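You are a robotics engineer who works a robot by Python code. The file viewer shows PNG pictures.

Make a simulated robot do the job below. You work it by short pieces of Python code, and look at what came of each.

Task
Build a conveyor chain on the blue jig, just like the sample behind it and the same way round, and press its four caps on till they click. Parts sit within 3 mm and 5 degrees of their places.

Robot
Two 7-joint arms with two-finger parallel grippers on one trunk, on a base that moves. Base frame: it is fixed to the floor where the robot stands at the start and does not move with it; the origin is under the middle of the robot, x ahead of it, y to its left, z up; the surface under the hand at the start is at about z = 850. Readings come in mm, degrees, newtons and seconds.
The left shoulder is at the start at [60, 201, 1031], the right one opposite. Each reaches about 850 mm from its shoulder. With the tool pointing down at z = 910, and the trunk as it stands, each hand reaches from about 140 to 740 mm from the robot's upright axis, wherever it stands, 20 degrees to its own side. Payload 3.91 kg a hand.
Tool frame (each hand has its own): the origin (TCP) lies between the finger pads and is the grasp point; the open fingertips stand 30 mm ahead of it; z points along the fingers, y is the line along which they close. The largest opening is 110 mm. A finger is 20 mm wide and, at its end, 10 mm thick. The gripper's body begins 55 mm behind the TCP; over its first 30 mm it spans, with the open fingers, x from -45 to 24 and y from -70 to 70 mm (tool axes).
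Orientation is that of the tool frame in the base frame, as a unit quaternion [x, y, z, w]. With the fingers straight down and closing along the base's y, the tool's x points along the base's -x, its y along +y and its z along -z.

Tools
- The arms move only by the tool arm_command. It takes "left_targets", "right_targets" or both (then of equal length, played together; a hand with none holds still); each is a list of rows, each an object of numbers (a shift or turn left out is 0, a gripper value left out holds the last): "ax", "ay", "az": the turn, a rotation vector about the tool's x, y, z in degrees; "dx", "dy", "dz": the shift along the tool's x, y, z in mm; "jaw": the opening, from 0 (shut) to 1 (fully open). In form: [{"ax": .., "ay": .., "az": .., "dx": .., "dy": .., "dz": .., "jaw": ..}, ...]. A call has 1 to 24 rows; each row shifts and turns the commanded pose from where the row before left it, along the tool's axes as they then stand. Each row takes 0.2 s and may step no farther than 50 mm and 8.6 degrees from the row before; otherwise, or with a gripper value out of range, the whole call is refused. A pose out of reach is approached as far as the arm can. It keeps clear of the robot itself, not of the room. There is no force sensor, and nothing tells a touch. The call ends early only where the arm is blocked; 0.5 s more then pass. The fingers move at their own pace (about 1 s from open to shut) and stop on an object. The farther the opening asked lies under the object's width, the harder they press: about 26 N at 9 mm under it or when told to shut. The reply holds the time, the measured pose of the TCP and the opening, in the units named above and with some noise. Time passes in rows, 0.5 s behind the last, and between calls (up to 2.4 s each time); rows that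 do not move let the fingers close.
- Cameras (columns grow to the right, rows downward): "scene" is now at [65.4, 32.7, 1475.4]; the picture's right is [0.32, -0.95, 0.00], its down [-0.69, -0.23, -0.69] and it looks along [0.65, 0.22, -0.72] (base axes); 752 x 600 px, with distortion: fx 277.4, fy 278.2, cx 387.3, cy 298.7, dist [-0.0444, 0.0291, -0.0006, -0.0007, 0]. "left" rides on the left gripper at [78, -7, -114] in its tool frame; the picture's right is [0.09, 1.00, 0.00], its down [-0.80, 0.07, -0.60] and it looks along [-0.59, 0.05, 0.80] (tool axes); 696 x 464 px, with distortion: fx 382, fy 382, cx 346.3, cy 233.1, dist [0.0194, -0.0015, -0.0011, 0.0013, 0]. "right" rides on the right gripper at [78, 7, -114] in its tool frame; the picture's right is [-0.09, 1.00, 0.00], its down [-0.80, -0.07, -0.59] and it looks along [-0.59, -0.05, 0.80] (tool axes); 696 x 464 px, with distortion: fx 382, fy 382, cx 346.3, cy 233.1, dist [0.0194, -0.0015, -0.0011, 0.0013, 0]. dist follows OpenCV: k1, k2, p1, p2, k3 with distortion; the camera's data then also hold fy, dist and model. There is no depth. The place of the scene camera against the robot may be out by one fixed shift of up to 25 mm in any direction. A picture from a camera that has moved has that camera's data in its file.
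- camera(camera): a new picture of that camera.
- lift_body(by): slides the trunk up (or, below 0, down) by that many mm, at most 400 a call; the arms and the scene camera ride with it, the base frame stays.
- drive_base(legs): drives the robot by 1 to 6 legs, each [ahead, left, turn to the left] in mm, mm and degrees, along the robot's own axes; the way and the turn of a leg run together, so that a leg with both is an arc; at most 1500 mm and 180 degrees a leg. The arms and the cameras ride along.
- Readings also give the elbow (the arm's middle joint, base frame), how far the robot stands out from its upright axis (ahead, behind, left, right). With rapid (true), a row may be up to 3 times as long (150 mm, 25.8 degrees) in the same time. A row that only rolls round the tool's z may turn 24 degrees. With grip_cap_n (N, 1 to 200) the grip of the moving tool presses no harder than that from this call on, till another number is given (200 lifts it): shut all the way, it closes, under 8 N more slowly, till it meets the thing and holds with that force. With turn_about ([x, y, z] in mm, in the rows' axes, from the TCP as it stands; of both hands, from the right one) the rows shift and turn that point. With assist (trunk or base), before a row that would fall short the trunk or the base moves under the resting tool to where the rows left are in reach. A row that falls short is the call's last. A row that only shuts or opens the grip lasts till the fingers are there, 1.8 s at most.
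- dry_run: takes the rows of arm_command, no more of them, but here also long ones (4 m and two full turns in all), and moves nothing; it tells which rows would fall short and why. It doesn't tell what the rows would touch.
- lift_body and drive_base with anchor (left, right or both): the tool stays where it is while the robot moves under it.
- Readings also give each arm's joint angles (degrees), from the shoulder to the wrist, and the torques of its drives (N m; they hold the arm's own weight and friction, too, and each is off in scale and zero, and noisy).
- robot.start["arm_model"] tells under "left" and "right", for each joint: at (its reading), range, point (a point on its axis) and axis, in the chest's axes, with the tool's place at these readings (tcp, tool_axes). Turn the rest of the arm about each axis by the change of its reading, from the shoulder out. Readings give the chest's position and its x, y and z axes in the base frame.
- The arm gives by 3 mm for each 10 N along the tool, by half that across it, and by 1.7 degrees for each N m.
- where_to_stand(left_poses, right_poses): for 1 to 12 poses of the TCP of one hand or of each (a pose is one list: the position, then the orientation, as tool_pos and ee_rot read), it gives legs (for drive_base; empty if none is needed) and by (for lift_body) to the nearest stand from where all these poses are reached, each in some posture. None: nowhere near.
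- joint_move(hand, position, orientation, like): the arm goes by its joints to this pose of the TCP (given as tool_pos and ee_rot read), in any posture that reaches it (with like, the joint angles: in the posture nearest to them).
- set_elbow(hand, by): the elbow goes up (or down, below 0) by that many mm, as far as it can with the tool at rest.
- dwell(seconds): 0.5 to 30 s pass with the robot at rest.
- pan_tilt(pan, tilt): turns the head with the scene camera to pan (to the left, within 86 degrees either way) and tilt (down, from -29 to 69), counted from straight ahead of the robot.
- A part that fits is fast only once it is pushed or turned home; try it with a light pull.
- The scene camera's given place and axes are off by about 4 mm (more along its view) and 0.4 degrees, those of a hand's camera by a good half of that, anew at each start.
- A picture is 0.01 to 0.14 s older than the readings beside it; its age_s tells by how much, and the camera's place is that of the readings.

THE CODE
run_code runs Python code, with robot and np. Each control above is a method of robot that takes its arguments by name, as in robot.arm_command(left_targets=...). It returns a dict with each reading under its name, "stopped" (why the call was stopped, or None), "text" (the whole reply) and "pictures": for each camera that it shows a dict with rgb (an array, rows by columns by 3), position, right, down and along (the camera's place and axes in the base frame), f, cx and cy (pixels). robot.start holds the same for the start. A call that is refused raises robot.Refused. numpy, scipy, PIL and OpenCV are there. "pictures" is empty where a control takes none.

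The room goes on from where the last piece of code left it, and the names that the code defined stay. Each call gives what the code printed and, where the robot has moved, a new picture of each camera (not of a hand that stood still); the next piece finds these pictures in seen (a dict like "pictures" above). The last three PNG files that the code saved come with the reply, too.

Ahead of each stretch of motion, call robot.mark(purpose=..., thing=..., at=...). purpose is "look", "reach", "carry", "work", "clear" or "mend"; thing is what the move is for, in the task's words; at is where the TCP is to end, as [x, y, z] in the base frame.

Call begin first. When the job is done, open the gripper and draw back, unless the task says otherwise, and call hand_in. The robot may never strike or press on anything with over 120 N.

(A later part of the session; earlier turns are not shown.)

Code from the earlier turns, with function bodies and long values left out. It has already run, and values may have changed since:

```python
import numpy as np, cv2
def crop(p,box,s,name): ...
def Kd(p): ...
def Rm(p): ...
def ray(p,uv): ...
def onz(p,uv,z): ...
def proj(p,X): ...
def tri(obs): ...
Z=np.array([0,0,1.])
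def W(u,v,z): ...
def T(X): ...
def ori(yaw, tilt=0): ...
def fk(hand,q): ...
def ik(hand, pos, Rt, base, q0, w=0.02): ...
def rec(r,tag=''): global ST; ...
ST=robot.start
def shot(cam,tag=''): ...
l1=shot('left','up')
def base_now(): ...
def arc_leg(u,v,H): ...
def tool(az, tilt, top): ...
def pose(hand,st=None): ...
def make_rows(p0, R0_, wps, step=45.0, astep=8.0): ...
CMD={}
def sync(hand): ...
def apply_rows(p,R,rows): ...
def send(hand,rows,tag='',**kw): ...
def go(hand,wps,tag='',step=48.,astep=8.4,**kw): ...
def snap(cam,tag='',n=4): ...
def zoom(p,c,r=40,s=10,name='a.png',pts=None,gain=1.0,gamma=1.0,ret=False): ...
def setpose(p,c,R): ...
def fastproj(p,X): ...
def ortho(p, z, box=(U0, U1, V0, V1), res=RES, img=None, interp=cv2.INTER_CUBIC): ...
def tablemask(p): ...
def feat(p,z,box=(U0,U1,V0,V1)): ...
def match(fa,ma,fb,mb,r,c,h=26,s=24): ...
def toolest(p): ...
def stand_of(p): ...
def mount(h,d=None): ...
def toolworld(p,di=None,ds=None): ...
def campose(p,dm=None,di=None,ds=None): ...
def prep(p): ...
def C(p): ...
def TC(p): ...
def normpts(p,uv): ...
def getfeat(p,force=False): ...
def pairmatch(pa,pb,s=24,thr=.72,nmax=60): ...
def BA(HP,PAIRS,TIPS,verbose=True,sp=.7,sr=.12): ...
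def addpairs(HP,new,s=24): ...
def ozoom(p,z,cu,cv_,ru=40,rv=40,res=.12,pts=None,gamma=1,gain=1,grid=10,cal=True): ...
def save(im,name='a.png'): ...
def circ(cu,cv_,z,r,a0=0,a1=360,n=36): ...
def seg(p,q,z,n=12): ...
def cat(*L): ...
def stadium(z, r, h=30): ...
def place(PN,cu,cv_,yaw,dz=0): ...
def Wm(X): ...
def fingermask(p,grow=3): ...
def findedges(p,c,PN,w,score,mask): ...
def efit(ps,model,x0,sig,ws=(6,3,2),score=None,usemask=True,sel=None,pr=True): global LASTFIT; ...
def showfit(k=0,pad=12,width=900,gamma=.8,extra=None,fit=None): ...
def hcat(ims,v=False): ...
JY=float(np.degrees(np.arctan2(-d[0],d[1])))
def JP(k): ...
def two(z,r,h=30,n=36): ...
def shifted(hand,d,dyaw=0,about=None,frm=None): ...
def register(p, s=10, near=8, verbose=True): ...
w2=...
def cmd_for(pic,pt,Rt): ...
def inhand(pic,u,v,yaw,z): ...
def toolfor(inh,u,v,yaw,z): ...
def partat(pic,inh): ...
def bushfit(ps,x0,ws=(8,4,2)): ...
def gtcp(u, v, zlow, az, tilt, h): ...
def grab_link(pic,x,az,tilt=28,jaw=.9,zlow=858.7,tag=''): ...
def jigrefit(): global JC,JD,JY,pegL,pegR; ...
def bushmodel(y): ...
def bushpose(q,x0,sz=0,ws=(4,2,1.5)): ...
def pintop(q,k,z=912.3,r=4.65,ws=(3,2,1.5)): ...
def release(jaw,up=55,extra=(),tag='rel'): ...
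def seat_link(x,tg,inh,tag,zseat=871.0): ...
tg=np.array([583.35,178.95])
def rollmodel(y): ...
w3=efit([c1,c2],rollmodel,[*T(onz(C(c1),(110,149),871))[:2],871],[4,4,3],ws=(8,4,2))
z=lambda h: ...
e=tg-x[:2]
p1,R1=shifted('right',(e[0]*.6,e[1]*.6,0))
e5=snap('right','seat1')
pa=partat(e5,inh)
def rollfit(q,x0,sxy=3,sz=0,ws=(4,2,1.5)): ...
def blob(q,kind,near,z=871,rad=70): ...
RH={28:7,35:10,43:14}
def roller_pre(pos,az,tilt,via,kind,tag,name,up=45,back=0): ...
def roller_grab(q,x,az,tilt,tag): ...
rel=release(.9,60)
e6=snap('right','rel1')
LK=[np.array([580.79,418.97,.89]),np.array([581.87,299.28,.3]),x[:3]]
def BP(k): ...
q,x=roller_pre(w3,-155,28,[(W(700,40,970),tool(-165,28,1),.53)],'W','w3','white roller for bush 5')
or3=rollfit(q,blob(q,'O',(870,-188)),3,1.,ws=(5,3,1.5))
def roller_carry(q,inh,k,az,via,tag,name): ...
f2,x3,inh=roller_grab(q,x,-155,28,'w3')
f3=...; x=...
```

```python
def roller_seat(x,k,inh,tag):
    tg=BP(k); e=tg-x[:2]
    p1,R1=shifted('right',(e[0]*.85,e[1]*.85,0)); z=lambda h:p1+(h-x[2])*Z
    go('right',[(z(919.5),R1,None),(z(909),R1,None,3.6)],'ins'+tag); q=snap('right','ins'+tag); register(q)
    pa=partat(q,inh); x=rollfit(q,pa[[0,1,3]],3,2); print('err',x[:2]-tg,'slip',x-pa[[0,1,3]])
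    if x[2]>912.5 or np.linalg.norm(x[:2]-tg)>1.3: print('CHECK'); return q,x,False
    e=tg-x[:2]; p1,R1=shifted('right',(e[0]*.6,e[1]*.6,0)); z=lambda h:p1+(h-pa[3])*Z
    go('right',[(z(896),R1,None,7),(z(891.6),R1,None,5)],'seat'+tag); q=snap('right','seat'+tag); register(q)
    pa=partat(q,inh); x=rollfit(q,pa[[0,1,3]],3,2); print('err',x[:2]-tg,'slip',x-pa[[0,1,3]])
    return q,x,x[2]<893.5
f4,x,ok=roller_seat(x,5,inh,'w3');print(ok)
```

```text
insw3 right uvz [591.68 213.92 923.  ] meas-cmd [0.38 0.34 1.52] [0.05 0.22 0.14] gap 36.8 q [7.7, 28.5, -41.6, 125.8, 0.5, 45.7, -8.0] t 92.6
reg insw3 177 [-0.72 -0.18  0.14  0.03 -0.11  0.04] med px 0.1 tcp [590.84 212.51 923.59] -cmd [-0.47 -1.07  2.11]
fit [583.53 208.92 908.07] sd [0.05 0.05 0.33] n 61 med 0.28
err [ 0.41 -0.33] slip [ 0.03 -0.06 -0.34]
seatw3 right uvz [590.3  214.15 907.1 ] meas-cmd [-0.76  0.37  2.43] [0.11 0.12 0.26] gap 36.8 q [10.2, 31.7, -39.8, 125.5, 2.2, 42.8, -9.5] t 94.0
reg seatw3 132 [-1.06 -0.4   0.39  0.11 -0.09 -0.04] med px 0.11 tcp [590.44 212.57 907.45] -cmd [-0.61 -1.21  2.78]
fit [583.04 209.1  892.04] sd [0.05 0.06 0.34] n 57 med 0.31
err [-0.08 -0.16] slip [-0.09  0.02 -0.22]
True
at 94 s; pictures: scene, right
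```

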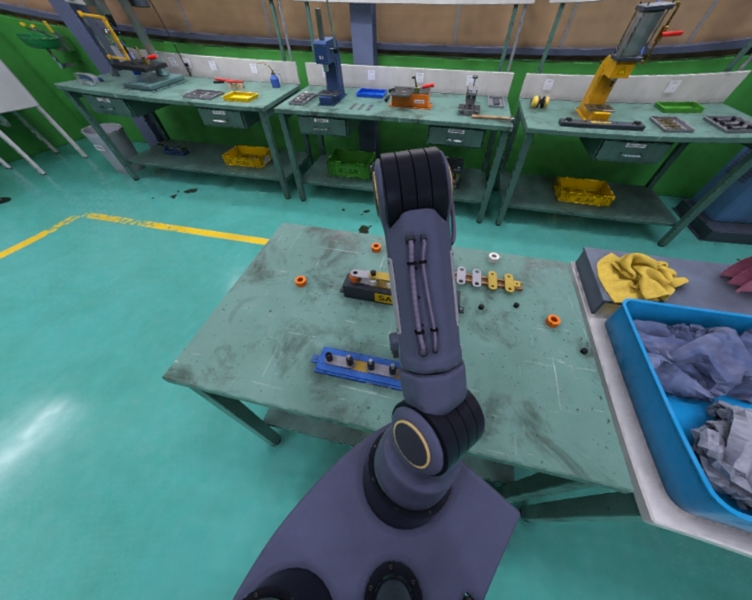

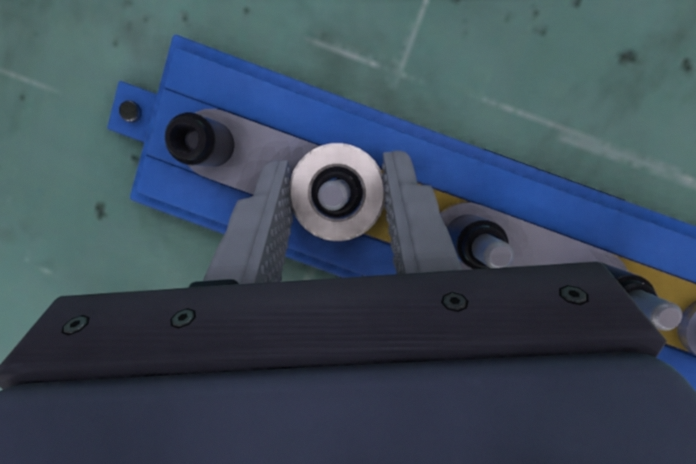

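```python
def let_go(jaw,name,up=52):
    rel=release(jaw,up); robot.mark(purpose='clear',thing=name,at=list(map(float,rel[-1][0])))
    go('right',rel,'rel'); q=snap('right','rel'); register(q); return q
q=let_go(.42,'white roller on bush 5'); rollfit(q,[*BP(5),892],3,2)
q,x=roller_pre(or3,-118,28,[(W(700,50,975),tool(-140,28,1),.53),(W(840,-150,955),tool(-120,28,1),.53)],'O','or3','orange roller for bush 6')
assert np.linalg.norm(x[:2]-or3[:2])<3
x[2]=870.4
g2,x3,inh=roller_grab(q,x,-118,28,'or3')
g3,x=roller_carry(g2,inh,6,-120,lambda ph,Rh:[(W(810,-120,965),Rh,None),(ph+W(35,-40,45),Rh,None)],'or3','orange roller onto bush 6')
save(showfit(width=700,pad=20,gamma=.6,extra=[proj(C(g3),Wm(circ(*BP(6),899,7.7)[0]))]))
```

```text
rel right uvz [591.83 213.68 958.5 ] meas-cmd [ 0.77 -0.1   1.83] [0.09 0.11 0.15] gap 45.5 q [1.0, 21.8, -46.6, 126.0, -2.9, 52.4, -5.0] t 95.5
reg rel 255 [-1.11  0.38  0.05  0.08 -0.07 -0.01] med px 0.09 tcp [591.09 211.97 957.92] -cmd [ 0.03 -1.81  1.24]
fit [583.22 209.08 892.97] sd [0.06 0.07 0.47] n 58 med 0.22
every row is in reach
preor3 right uvz [ 871.18 -182.51  930.5 ] meas-cmd [-0.11  0.6   1.12] [0.04 0.1  0.02] gap 57.8 q [73.2, 49.5, -33.7, 53.1, -2.7, 61.6, -86.8] t 99.2
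reg preor3 61 [ 0.82 -0.61 -0.47  0.01  0.07  0.04] med px 0.15 tcp [ 872.38 -183.84  930.28] -cmd [ 1.1  -0.73  0.9 ]
blob O 867.501332492603 -189.29060339292096 score 0.99
fit [ 867.84 -189.11  869.46] sd [0.05 0.05 0.39] n 72 med 0.15
downor3 right uvz [ 871.24 -183.55  883.5 ] meas-cmd [ 1.21 -1.36  0.21] [0.21 0.11 0.19] gap 57.8 q [73.5, 54.7, -34.8, 52.5, 0.1, 57.6, -85.9] t 100.2
reg downor3 69 [-0.57 -0.04 -0.38 -0.06  0.01 -0.01] med px 0.09 tcp [ 870.95 -184.22  883.32] -cmd [ 0.93 -2.03  0.03]
fit [ 867.82 -189.    869.51] sd [0.05 0.04 0.26] n 71 med 0.19
gripor3 right uvz [ 871.12 -181.88  883.6 ] meas-cmd [1.09 0.32 0.31] [0.21 0.11 0.19] gap 36.7 q [73.4, 54.7, -34.8, 52.6, 0.1, 57.6, -85.9] t 101.0
reg gripor3 86 [-0.75 -0.08 -0.22 -0.03 -0.   -0.03] med px 0.09 tcp [ 870.74 -183.24  883.38] -cmd [ 0.71 -1.05  0.09]
fit [ 867.74 -189.05  869.61] sd [0.05 0.04 0.25] n 61 med 0.19
every row is in reach
hovor3 right uvz [587.73 156.8  940.1 ] meas-cmd [1.32 0.8  2.93] [-0.05 -0.18  0.18] gap 36.7 q [0.6, 22.6, -47.2, 135.1, -27.0, 39.1, -17.5] t 105.2
reg hovor3 126 [ 0.09  0.34 -0.35  0.01 -0.07 -0.04] med px 0.1 tcp [587.22 155.45 939.51] -cmd [ 0.8  -0.55  2.33]
fit [584.06 149.6  925.75] sd [0.04 0.04 0.  ] n 59 med 0.17
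err [0.14 0.35] slip [-0.01 -0.09] tilt [-0.09  0.42]
at 105 s; pictures: scene, right, a.png
```

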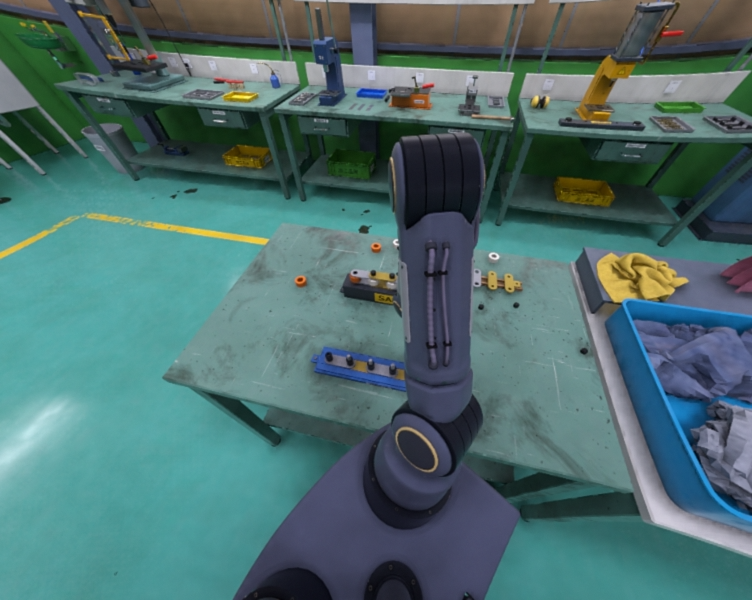

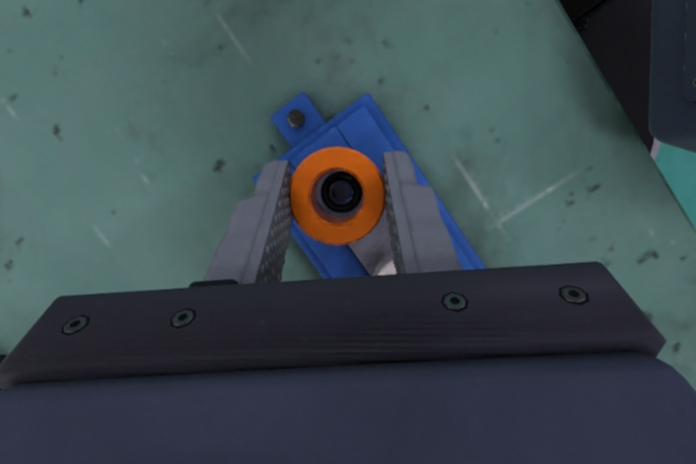

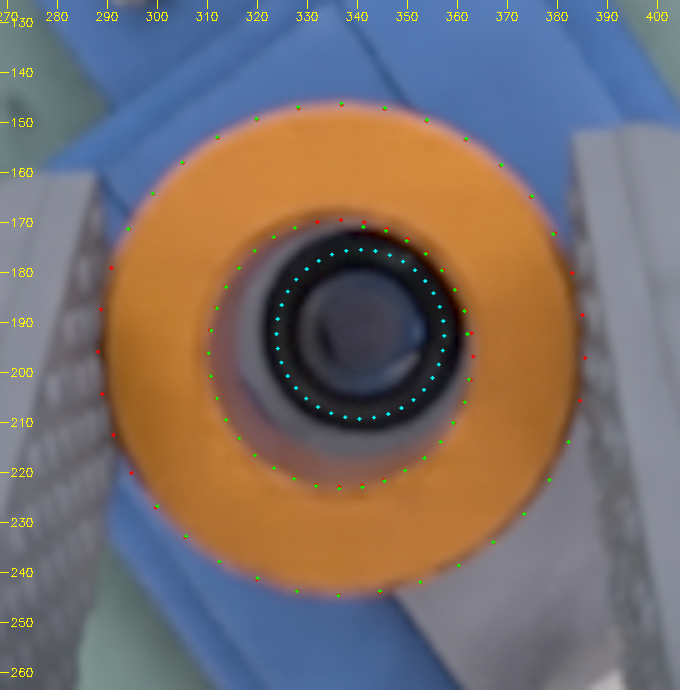

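```python
g4,x,ok=roller_seat(x,6,inh,'or3');assert ok
q=let_go(.42,'orange roller on bush 6'); rollfit(q,[*BP(6),892],3,2)
az=-27; g=gtcp(*w2[:2],853.2,az,43,14)
via=[(W(740,100,1010),tool(-75,28,1),.53),(W(955,45,1025),tool(-32,40,1),.53)]
print(robot.dry_run(right_targets=make_rows(*CMD['right'],via+[(g+W(-12,6,45),tool(az,43,1),None),(g,tool(az,43,1),None)],step=300,astep=30))['text'])
robot.mark(purpose='reach',thing='far white roller for bush 3',at=list(map(float,g)))
go('right',via,'rack'); h1=snap('right','rack'); register(h1)
save(ozoom(h1,870,1000,50,80,160,.22))
```

```text
insor3 right uvz [586.01 155.15 921.1 ] meas-cmd [-0.29 -0.56  0.68] [-0.14 -0.25  0.2 ] gap 36.7 q [3.9, 27.2, -45.3, 135.0, -25.6, 34.4, -18.1] t 106.4
reg insor3 146 [-0.67  0.85  0.49  0.   -0.03 -0.05] med px 0.09 tcp [586.48 154.88 921.59] -cmd [ 0.18 -0.82  1.17]
fit [583.34 149.02 907.72] sd [0.06 0.04 0.31] n 61 med 0.24
err [-0.58 -0.23] slip [-0.   -0.08 -0.13]
seator3 right uvz [585.23 155.75 905.6 ] meas-cmd [-1.42 -0.1   1.43] [ 0.11 -0.17  0.33] gap 36.7 q [6.6, 31.2, -43.5, 134.5, -24.5, 30.7, -18.4] t 107.4
reg seator3 148 [ 0.14  0.28 -0.41 -0.12 -0.03 -0.1 ] med px 0.1 tcp [586.62 154.78 905.56] -cmd [-0.03 -1.07  1.38]
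fit [583.46 148.82 891.64] sd [0.06 0.05 0.32] n 50 med 0.18
err [-0.47 -0.43] slip [-0.02 -0.18 -0.17]
rel right uvz [585.91 155.17 956.9 ] meas-cmd [-0.74 -0.67  0.73] [ 0.11 -0.17  0.33] gap 46.0 q [-2.6, 17.7, -49.0, 135.3, -29.0, 43.8, -16.4] t 109.1
reg rel 169 [-0.1  -0.22  0.37 -0.04 -0.05 -0.08] med px 0.07 tcp [586.18 153.74 956.99] -cmd [-0.47 -2.1   0.81]
fit [583.43 148.83 892.63] sd [0.07 0.07 0.49] n 60 med 0.27
every row is in reach
rack right uvz [ 953.82   44.06 1026.1 ] meas-cmd [-1.18 -0.94  1.1 ] [0.04 0.04 0.09] gap 57.8 q [40.6, 23.6, -32.9, 92.2, -43.7, 16.5, -114.2] t 112.9
reg rack 109 [-0.59 -0.25 -0.11  0.08 -0.06 -0.  ] med px 0.1 tcp [ 953.68   42.79 1026.47] -cmd [-1.32 -2.21  1.47]
at 113 s; pictures: scene, right, a.png
```

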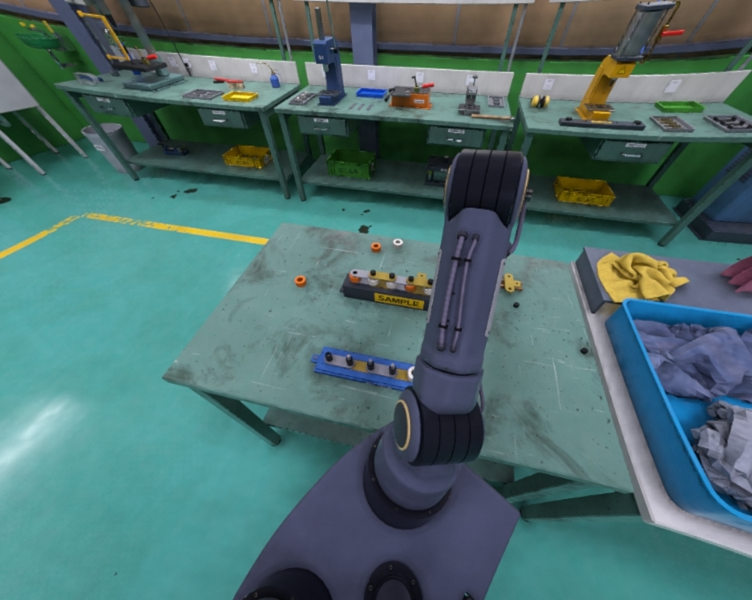

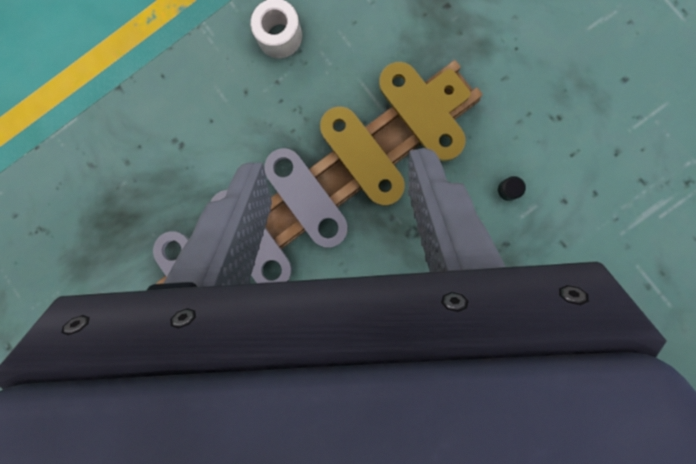

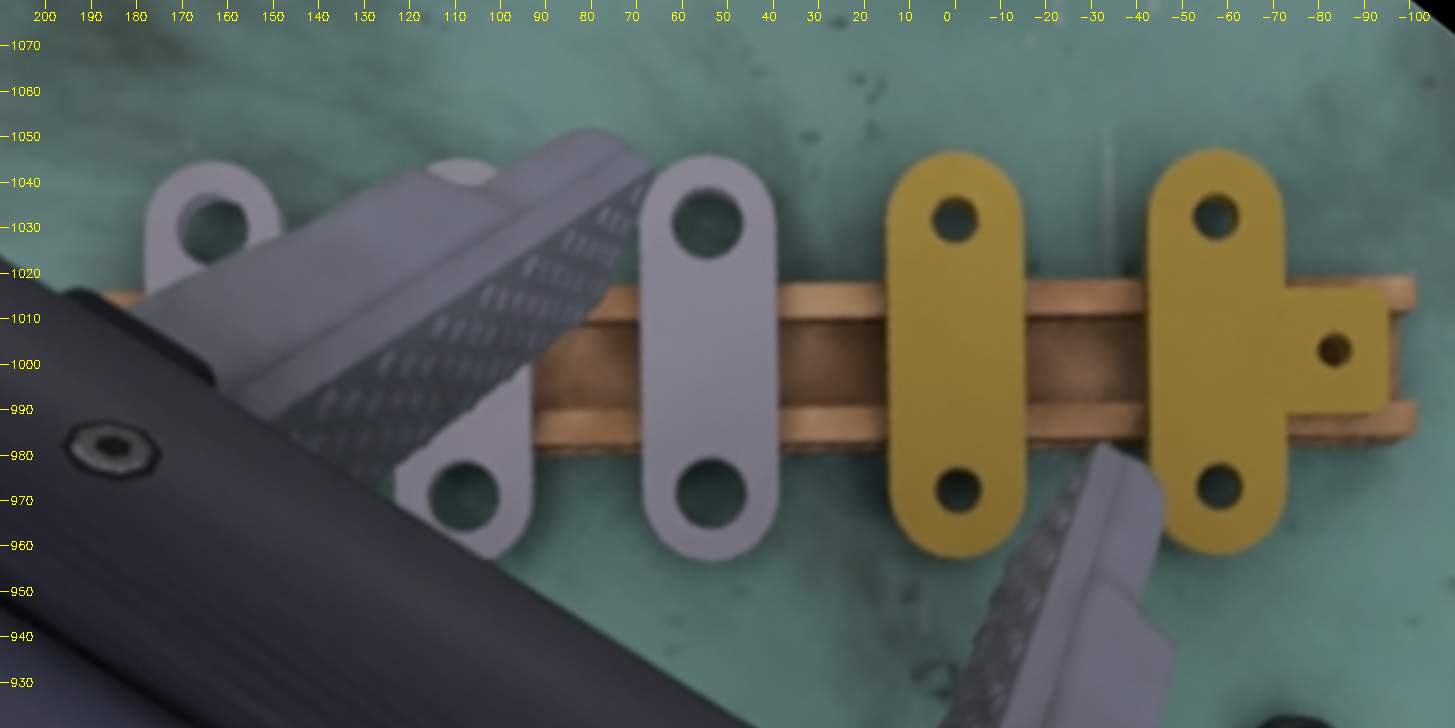

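```python
q,x=roller_pre(w2,-27,43,[(W(1075,15,975),tool(-27,43,1),.53)],'W','w2','far white roller for bush 3',up=45,back=6)
save(showfit(width=600,pad=20))
```

```text
every row is in reach
prew2 right uvz [1113.87    3.04  926.9 ] meas-cmd [ 1.85  0.91 -0.06] [-0.03  0.   -0.01] gap 57.8 q [67.2, 54.5, -7.4, 45.1, -33.1, 23.3, -136.3] t 115.1
reg prew2 30 [-0.79  0.2  -0.12  0.04  0.05 -0.01] med px 0.16 tcp [1112.66    1.76  926.8 ] -cmd [ 0.64 -0.36 -0.16]
blob W 1129.845186540405 -6.955960661746197 score 0.9
fit [1130.07   -7.1   870.15] sd [0.1  0.05 0.39] n 72 med 0.14
at 115 s; pictures: scene, right, a.png
```

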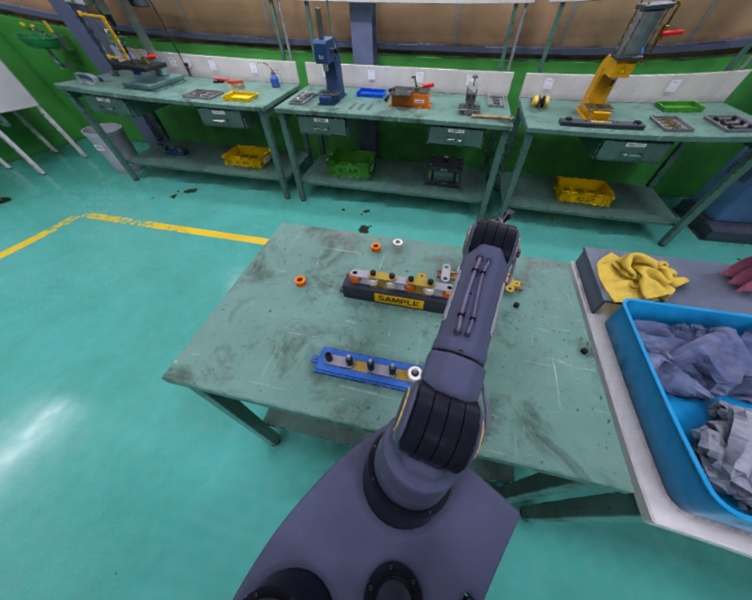

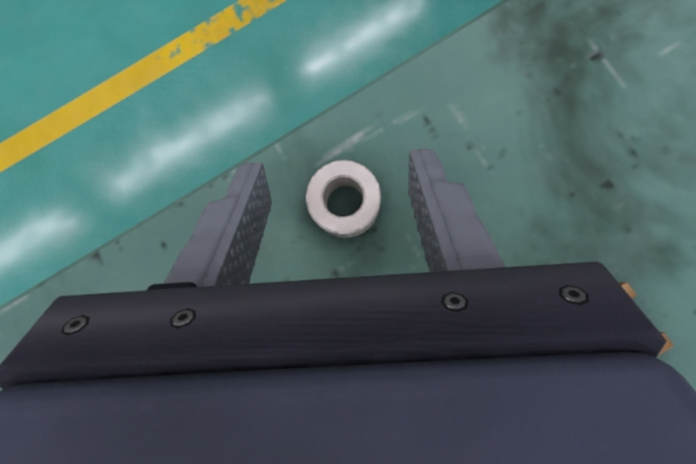

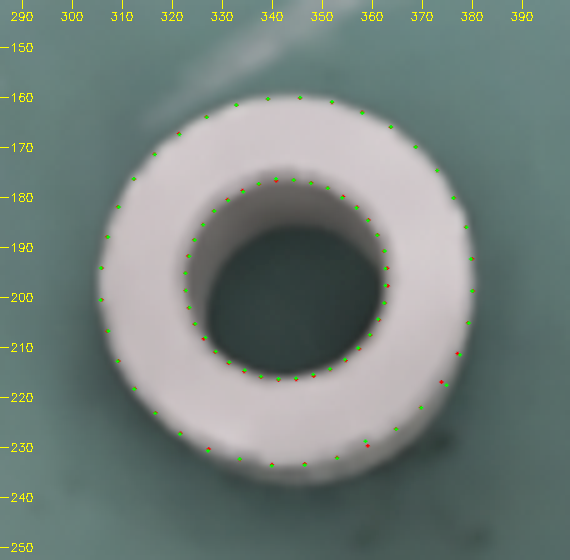

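```python
x[2]=870.4
i2,x3,inh=roller_grab(q,x,-27,43,'w2')
i3,x=roller_carry(i2,inh,3,-25,lambda ph,Rh:[(W(1050,25,990),Rh,None),(W(930,90,1020),Rh,None),(W(760,220,1020),Rh,None),(ph+W(35,-15,60),Rh,None)],'w2','white roller onto bush 3')
save(showfit(width=700,pad=20,gamma=.6,extra=[proj(C(i3),Wm(circ(*BP(3),899,7.7)[0])),proj(C(i3),Wm(circ(*BP(3),912.3,4.7)[0]))]))
```

```text
downw2 right uvz [1116.22   -0.5   883.9 ] meas-cmd [-0.74 -0.12  1.98] [-0.04  0.04 -0.03] gap 57.8 q [68.2, 60.7, -7.6, 40.3, -33.3, 21.8, -135.5] t 116.8
reg downw2 41 [-0.1  -0.48 -0.13  0.02  0.09  0.01] med px 0.14 tcp [1116.77   -2.28  884.07] -cmd [-0.19 -1.9   2.15]
fit [1130.05   -7.13  870.07] sd [0.07 0.04 0.24] n 72 med 0.13
gripw2 right uvz [1117.93   -1.11  884.8 ] meas-cmd [ 0.97 -0.73  2.88] [-0.08  0.04  0.07] gap 36.7 q [68.2, 60.8, -7.5, 40.1, -33.3, 22.0, -135.6] t 117.8
reg gripw2 71 [-0.6   0.09 -0.54  0.05  0.   -0.07] med px 0.13 tcp [1117.05   -2.1   884.61] -cmd [ 0.09 -1.73  2.69]
fit [1129.46   -8.45  869.9 ] sd [0.08 0.05 0.26] n 59 med 0.11
every row is in reach
hovw2 right uvz [569.68 338.63 936.4 ] meas-cmd [0.68 1.71 0.87] [-0.38 -0.25 -0.31] gap 36.7 q [-66.2, 71.5, -60.4, 136.5, -8.3, 18.2, -64.9] t 122.9
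reg hovw2 202 [ 0.18 -0.86 -1.04  0.07  0.    0.09] med px 0.07 tcp [568.94 336.16 935.72] -cmd [-0.06 -0.76  0.19]
fit [581.65 330.14 921.09] sd [0.04 0.05 0.  ] n 57 med 0.19
err [-0.07  0.86] slip [ 0.04 -0.01] tilt [-0.33 -0.12]
at 123 s; pictures: scene, right, a.png
```

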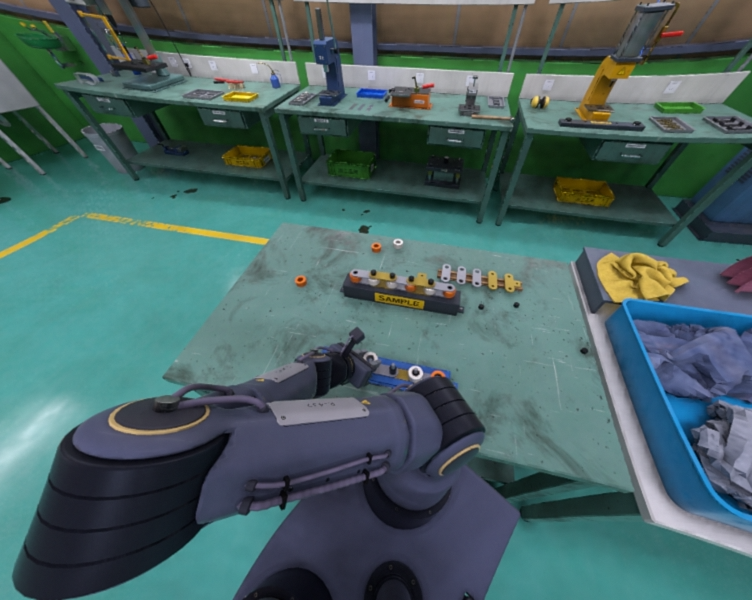

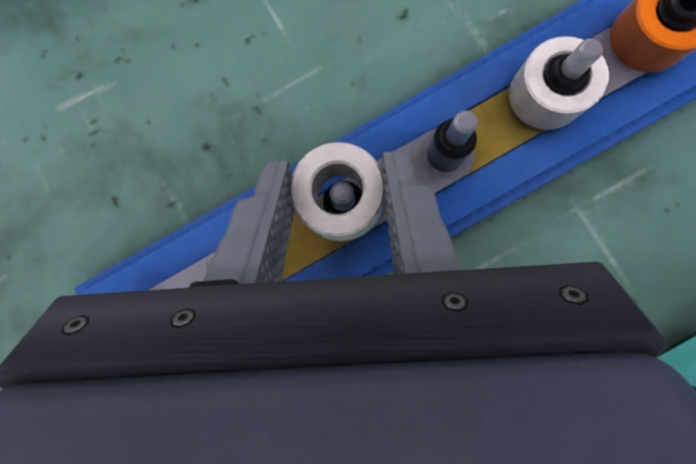

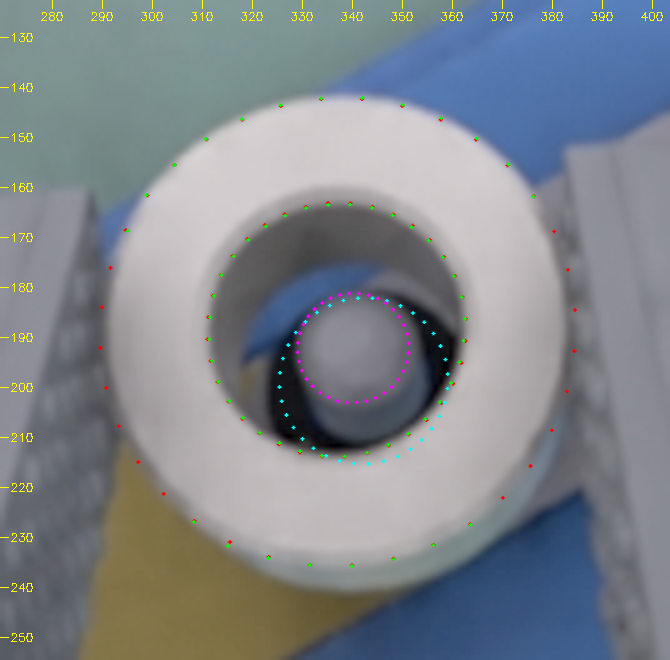

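```python
i4,x,ok=roller_seat(x,3,inh,'w2');assert ok
q=let_go(.42,'white roller on bush 3'); rollfit(q,[*BP(3),892],3,2); print(ST['right_elbow'])
w1=np.array([1128,367,870.4])
q,x=roller_pre(w1,-3,43,[(W(720,345,1015),tool(-15,43,1),.53),(W(960,360,1020),tool(-3,43,1),.53),(W(1075,366,980),tool(-3,43,1),.53)],'W','w1','last white roller for bush 2',up=48,back=8)
save(showfit(width=600,pad=20))
```

```text
insw2 right uvz [569.01 336.22 924.4 ] meas-cmd [-0.05  0.03  0.96] [-0.42 -0.24 -0.2 ] gap 36.7 q [-64.8, 73.7, -58.7, 136.2, -7.6, 16.3, -63.8] t 124.1
reg insw2 200 [-0.49  0.17 -0.12  0.08 -0.02 -0.  ] med px 0.07 tcp [568.94 335.37 924.14] -cmd [-0.11 -0.82  0.7 ]
fit [581.7  329.35 909.38] sd [0.1  0.05 0.34] n 57 med 0.28
err [-0.02  0.07] slip [ 0.08 -0.01 -0.14]
seatw2 right uvz [569.25 335.95 907.1 ] meas-cmd [ 0.19 -0.19  1.57] [-0.27 -0.26 -0.26] gap 36.7 q [-62.8, 77.0, -56.3, 135.3, -6.6, 13.8, -62.1] t 125.1
reg seatw2 157 [-0.74 -0.2  -1.    0.02 -0.01  0.  ] med px 0.07 tcp [569.29 335.4  906.53] -cmd [ 0.23 -0.75  1.  ]
fit [581.95 329.4  892.16] sd [0.1  0.05 0.33] n 58 med 0.3
err [0.24 0.12] slip [-0.02  0.01  0.27]
rel right uvz [569.49 334.36 957.1 ] meas-cmd [ 0.42 -1.79 -0.43] [-0.29 -0.   -0.15] gap 46.8 q [-68.9, 67.0, -64.0, 137.6, -11.2, 21.4, -65.9] t 126.6
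reg rel 243 [-0.84  0.17  0.28  0.1  -0.06  0.03] med px 0.06 tcp [569.29 333.2  958.17] -cmd [ 0.22 -2.95  0.64]
fit [581.35 328.98 893.56] sd [0.12 0.07 0.53] n 71 med 0.48
[157.9, 416.5, 1351.4]
every row is in reach
prew1 right uvz [1105.42  370.23  929.5 ] meas-cmd [-0.61  2.08 -0.46] [ 0.01 -0.24  0.05] gap 58.6 q [33.2, 63.2, -21.3, 40.7, -29.7, 27.3, -132.7] t 130.7
reg prew1 54 [ 0.03 -0.55  0.62 -0.08  0.08 -0.04] med px 0.08 tcp [1106.24  368.55  930.12] -cmd [0.21 0.4  0.16]
blob W 1125.5 368.0 score 0.93
fit [1125.86  368.06  870.28] sd [0.1  0.05 0.39] n 72 med 0.13
at 131 s; pictures: scene, right, a.png
```

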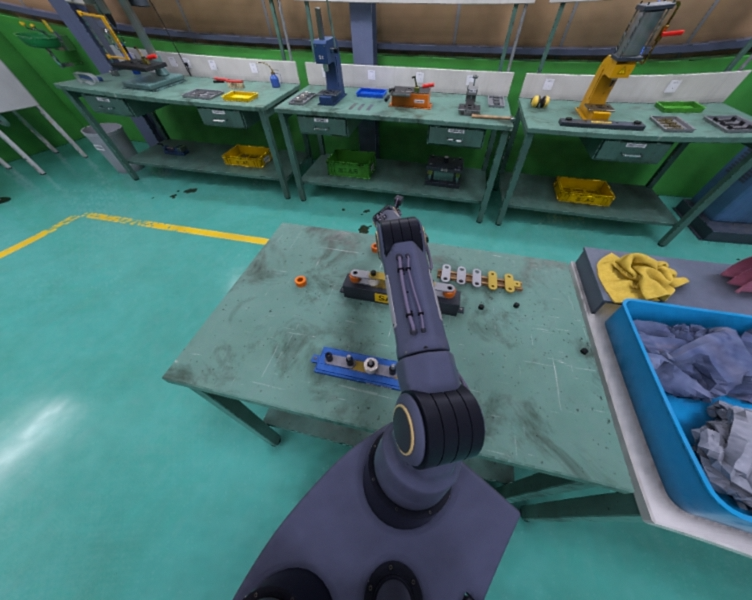

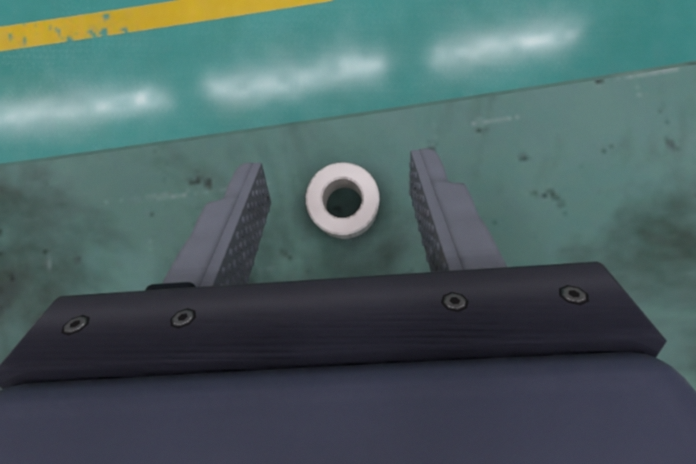

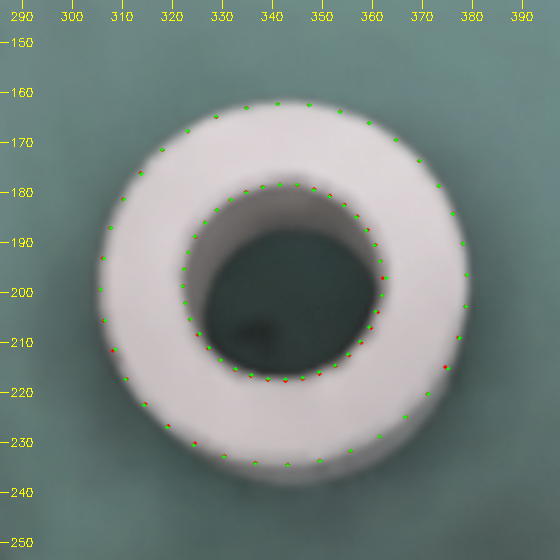

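```python
x[2]=870.4
j2,x3,inh=roller_grab(q,x,-3,43,'w1')
j3,x=roller_carry(j2,inh,2,-14,lambda ph,Rh:[(W(1060,370,990),CMD['right'][1],None),(W(940,375,1020),Rh,None),(W(760,385,1020),Rh,None),(ph+W(35,0,60),Rh,None)],'w1','white roller onto bush 2')
save(showfit(width=600,pad=20,gamma=.6,extra=[proj(C(j3),Wm(circ(*BP(2),899,7.7)[0])),proj(C(j3),Wm(circ(*BP(2),912.3,4.7)[0]))]))
assert np.linalg.norm(x[:2]-BP(2))<3
j4,x,ok=roller_seat(x,2,inh,'w1');print(ok)
```

```text
downw1 right uvz [1110.55  368.91  882.8 ] meas-cmd [-1.11  0.51  1.2 ] [-0.05 -0.39  0.1 ] gap 58.6 q [35.5, 69.8, -21.2, 35.1, -29.9, 26.0, -131.4] t 131.9
reg downw1 41 [ 0.82  0.88  0.22 -0.06  0.04 -0.02] med px 0.14 tcp [1111.33  368.45  882.77] -cmd [-0.33  0.05  1.17]
fit [1125.83  368.17  870.38] sd [0.07 0.04 0.24] n 72 med 0.15
gripw1 right uvz [1110.65  369.3   882.5 ] meas-cmd [-1.02  0.9   0.9 ] [-0.17 -0.29  0.06] gap 36.2 q [35.5, 70.0, -21.1, 34.9, -29.8, 26.2, -131.5] t 132.6
reg gripw1 61 [ 0.77  0.88  0.35 -0.01  0.04 -0.  ] med px 0.1 tcp [1111.41  368.8   882.59] -cmd [-0.25  0.4   0.99]
fit [1125.87  367.99  870.25] sd [0.08 0.05 0.25] n 59 med 0.14
every row is in reach
hovw1 right uvz [566.38 393.77 934.6 ] meas-cmd [-1.1   1.64 -0.25] [-0.26  0.01  0.05] gap 36.2 q [-66.1, 69.5, -57.1, 131.2, -23.3, 18.3, -57.3] t 137.4
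reg hovw1 181 [ 0.01  0.02  0.02 -0.01  0.03 -0.02] med px 0.06 tcp [567.   392.04 934.85] -cmd [-0.48 -0.08  0.01]
fit [580.96 388.51 922.45] sd [0.04 0.05 0.  ] n 55 med 0.21
err [-0.29 -0.47] slip [-0.01  0.02] tilt [ 0.29 -0.01]
insw1 right uvz [565.74 394.53 920.8 ] meas-cmd [-1.99  2.01 -0.6 ] [-0.26 -0.09  0.05] gap 36.2 q [-65.0, 72.3, -55.8, 130.6, -22.7, 16.5, -56.0] t 138.4
reg insw1 147 [ 1.    0.02  0.62 -0.01  0.04 -0.1 ] med px 0.06 tcp [566.61 392.59 921.48] -cmd [-1.11  0.07  0.08]
fit [580.74 389.03 908.58] sd [0.09 0.05 0.32] n 56 med 0.2
err [-0.51  0.06] slip [ 0.14  0.01 -0.52]
seatw1 right uvz [566.84 393.55 904.9 ] meas-cmd [-1.2   1.07  1.  ] [-0.22  0.01 -0.06] gap 36.2 q [-63.6, 75.6, -54.4, 129.9, -22.0, 14.2, -54.5] t 139.4
reg seatw1 147 [-0.17 -0.4   0.06 -0.    0.03  0.03] med px 0.07 tcp [567.28 392.69 905.2 ] -cmd [-0.75  0.2   1.31]
fit [581.25 389.12 892.84] sd [0.09 0.05 0.3 ] n 56 med 0.18
err [-0.01  0.14] slip [-0.01 -0.03  0.02]
True
at 139 s; pictures: scene, right, a.png
```

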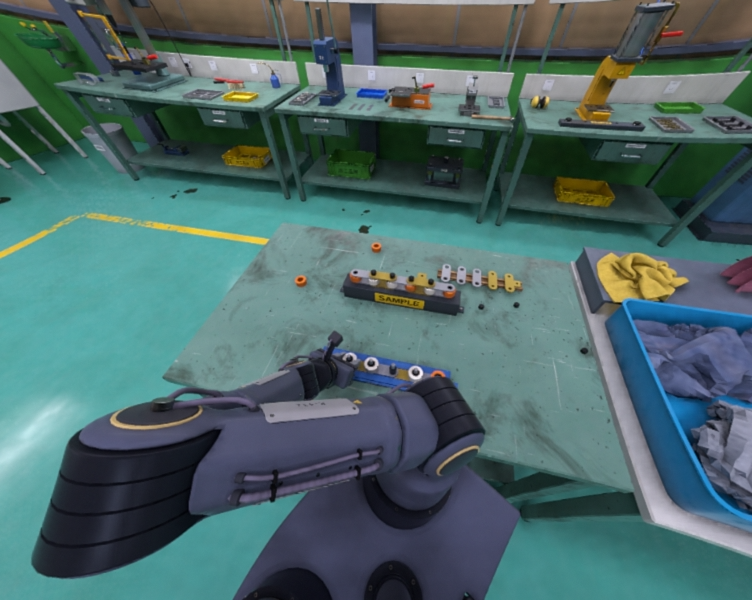

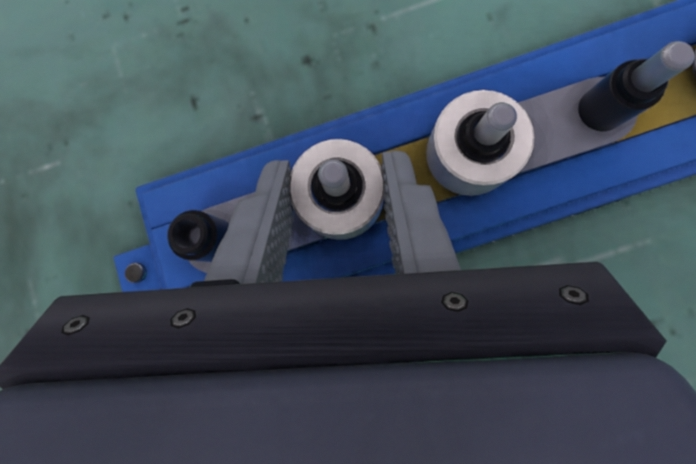

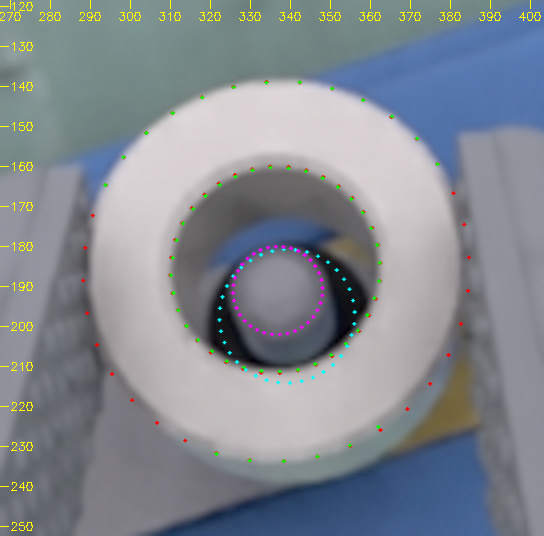

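```python
q=let_go(.42,'white roller on bush 2'); rollfit(q,[*BP(2),892],3,2)
or1=np.array([1082,446,870.4])
q,x=roller_pre(or1,0,43,[(W(720,410,1015),tool(-8,43,1),.53),(W(940,435,1020),tool(0,43,1),.53),(W(1035,444,985),tool(0,43,1),.53)],'O','or1','far orange roller for bush 1',up=48,back=8)
save(showfit(width=600,pad=20))
assert np.linalg.norm(x[:2]-or1[:2])<10
x[2]=870.4
k2,x3,inh=roller_grab(q,x,0,43,'or1')
k3,x=roller_carry(k2,inh,1,-10,lambda ph,Rh:[(W(1025,446,985),CMD['right'][1],None),(W(930,447,1020),Rh,None),(W(760,448,1020),Rh,None),(ph+W(35,0,60),Rh,None)],'or1','orange roller onto bush 1')
save(showfit(width=600,pad=20,gamma=.6,extra=[proj(C(k3),Wm(circ(*BP(1),899,7.7)[0]))]),'b.png')
assert np.linalg.norm(x[:2]-BP(1))<3
k4,x,ok=roller_seat(x,1,inh,'or1');print(ok)
```

```text
rel right uvz [568.25 393.01 955.8 ] meas-cmd [ 0.22  0.53 -0.1 ] [-0.37  0.01  0.01] gap 46.4 q [-67.8, 64.7, -59.3, 131.7, -25.4, 21.8, -58.8] t 140.9
reg rel 230 [-0.33 -0.33  0.48  0.05  0.01  0.01] med px 0.06 tcp [568.24 391.56 956.47] -cmd [ 0.2  -0.93  0.57]
fit [580.94 388.53 893.07] sd [0.11 0.07 0.5 ] n 59 med 0.27
every row is in reach
preor1 right uvz [1060.67  449.55  930.2 ] meas-cmd [0.67 3.55 0.24] [-0.27 -0.03 -0.07] gap 58.2 q [23.0, 63.3, -25.2, 46.2, -34.6, 27.7, -122.8] t 144.9
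reg preor1 72 [-0.66  0.1   0.35 -0.07  0.04 -0.01] med px 0.1 tcp [1059.66  448.29  930.99] -cmd [-0.34  2.29  1.03]
blob O 1083.0 447.0 score 1.0
fit [1083.05  447.13  870.01] sd [0.1  0.05 0.4 ] n 72 med 0.08
downor1 right uvz [1068.82  447.11  881.4 ] meas-cmd [-0.56  2.27  0.67] [-0.11  0.02  0.13] gap 58.2 q [26.4, 70.1, -24.6, 40.5, -34.6, 25.5, -122.0] t 145.9
reg downor1 81 [ 0.08  0.68  0.68 -0.05 -0.01  0.04] med px 0.11 tcp [1069.29  446.77  881.52] -cmd [-0.1   1.93  0.79]
fit [1082.95  447.18  870.28] sd [0.07 0.04 0.24] n 72 med 0.13
gripor1 right uvz [1068.96  448.11  882.3 ] meas-cmd [-0.43  3.26  1.57] [-0.34  0.11  0.05] gap 36.4 q [26.4, 70.0, -24.5, 40.4, -34.5, 25.7, -122.2] t 146.6
reg gripor1 136 [-0.03  0.18 -0.25  0.04 -0.03  0.03] med px 0.09 tcp [1069.01  446.64  882.13] -cmd [-0.38  1.79  1.4 ]
fit [1083.09  446.7   870.09] sd [0.08 0.05 0.26] n 60 med 0.14
every row is in reach
hovor1 right uvz [565.2  451.38 933.4 ] meas-cmd [-1.63  1.83 -0.74] [-0.08  0.17  0.02] gap 36.4 q [-62.1, 66.9, -52.0, 122.2, -33.0, 24.8, -51.8] t 151.2
reg hovor1 208 [ 0.04 -0.16  0.23 -0.   -0.04 -0.03] med px 0.08 tcp [565.52 449.51 934.1 ] -cmd [-1.31 -0.04 -0.04]
fit [579.35 447.16 922.04] sd [0.04 0.04 0.  ] n 60 med 0.19
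err [-0.97 -1.81] slip [-0.02  0.  ] tilt [0.09 0.22]
insor1 right uvz [567.08 452.38 920.8 ] meas-cmd [-0.58  1.29 -0.31] [-0.12  0.06  0.12] gap 36.4 q [-60.8, 69.3, -51.4, 121.4, -32.9, 23.3, -50.8] t 152.3
reg insor1 198 [ 0.6   0.3   1.05  0.03  0.03 -0.03] med px 0.07 tcp [567.68 451.4  922.01] -cmd [0.02 0.31 0.9 ]
fit [581.67 449.07 909.29] sd [0.08 0.04 0.3 ] n 62 med 0.16
err [1.35 0.11] slip [ 0.15  0.04 -0.64]
CHECK
False
at 152 s; pictures: scene, right, a.png, b.png
```

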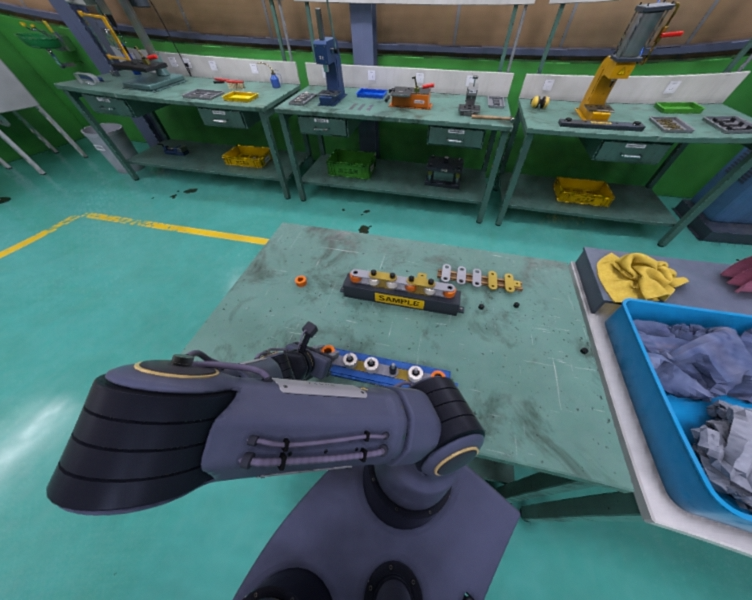

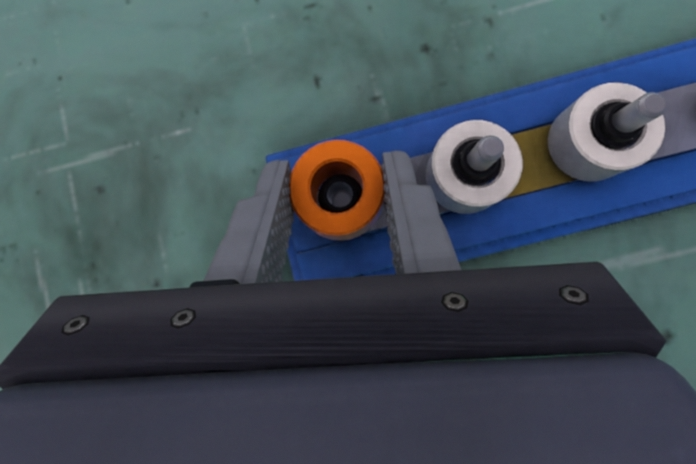

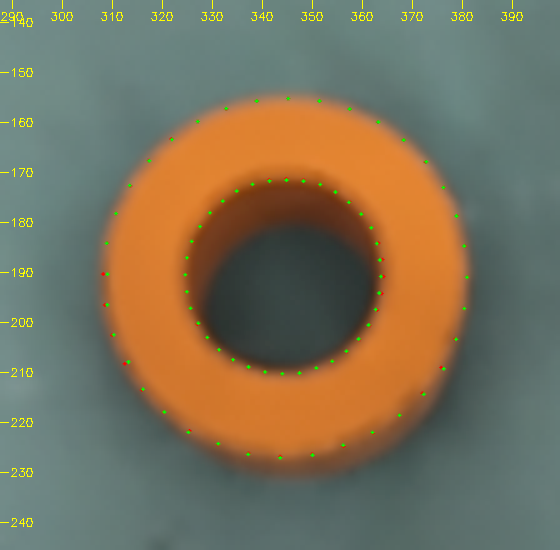

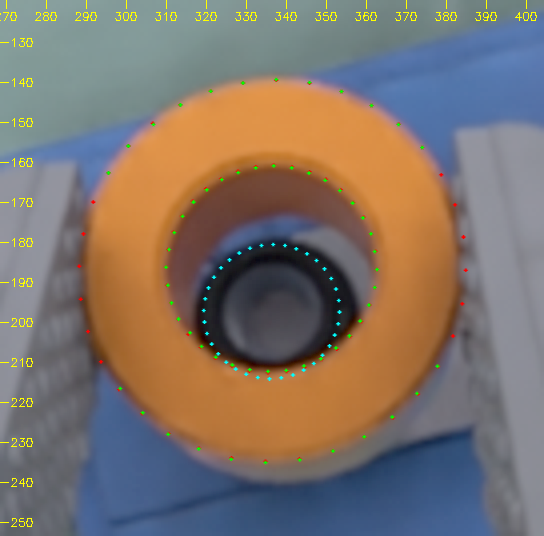

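```python
pa=partat(k4,inh); e=BP(1)-x[:2]; p1,R1=shifted('right',(e[0]*.65,e[1]*.6,0)); z=lambda h:p1+(h-pa[3])*Z
go('right',[(z(906),R1,None),(z(896),R1,None,6),(z(891.8),R1,None,5)],'seator1'); q=snap('right','seator1'); register(q)
pa=partat(q,inh); x=rollfit(q,pa[[0,1,3]],3,2); print('err',x[:2]-BP(1),'slip',x-pa[[0,1,3]])
assert x[2]<893.8
q=let_go(.42,'orange roller on bush 1'); rollfit(q,[*BP(1),892],3,2)
or2=rollfit(l1,blob(l1,'O',(848,660)),3,1.,ws=(4,2,1.5))
q,x=roller_pre(or2,5,28,[(W(700,550,985),tool(-2,35,1),.53),(W(810,645,965),tool(5,28,1),.53)],'O','or2','last orange roller for bush 4',up=48,back=3)
save(showfit(width=600,pad=20))
```

```text
seator1 right uvz [566.89 451.6  904.1 ] meas-cmd [0.12 0.57 1.13] [-0.12  0.06  0.12] gap 36.4 q [-60.0, 73.0, -50.4, 120.7, -32.4, 21.2, -48.7] t 153.4
reg seator1 173 [-0.46  0.34  0.2   0.06  0.07 -0.01] med px 0.07 tcp [566.66 451.   903.88] -cmd [-0.12 -0.02  0.9 ]
fit [580.4  448.77 892.24] sd [0.09 0.05 0.32] n 60 med 0.29
err [ 0.07 -0.19] slip [-0.12  0.11  0.44]
rel right uvz [567.97 449.19 955.7 ] meas-cmd [ 1.19 -1.84  0.73] [-0.12  0.06  0.12] gap 46.7 q [-63.7, 63.3, -53.8, 122.7, -32.6, 27.5, -54.9] t 154.9
reg rel 275 [-0.54 -0.24  0.19 -0.02  0.06 -0.01] med px 0.06 tcp [566.71 448.4  955.91] -cmd [-0.06 -2.62  0.94]
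fit [579.91 448.78 892.77] sd [0.12 0.08 0.52] n 56 med 0.31
blob O 844.0 660.0 score 0.61
fit [845.84 659.86 871.12] sd [0.93 0.77 0.91] n 46 med 0.13
every row is in reach
preor2 right uvz [836.38 660.92 930.5 ] meas-cmd [ 0.5   1.93 -1.88] [-0.23 -0.05 -0.21] gap 58.4 q [-2.1, 68.7, -23.4, 46.3, -26.4, 49.0, -114.7] t 157.4
reg preor2 11 [-0.05 -0.04  0.43 -0.01 -0.07  0.13] med px 0.36 tcp [835.8  659.33 931.03] -cmd [-0.07  0.35 -1.35]
blob O 846.3377739053495 659.8590675735933 score 0.96
fit [846.19 660.14 869.73] sd [0.05 0.05 0.41] n 71 med 0.19
at 157 s; pictures: scene, right, a.png
```

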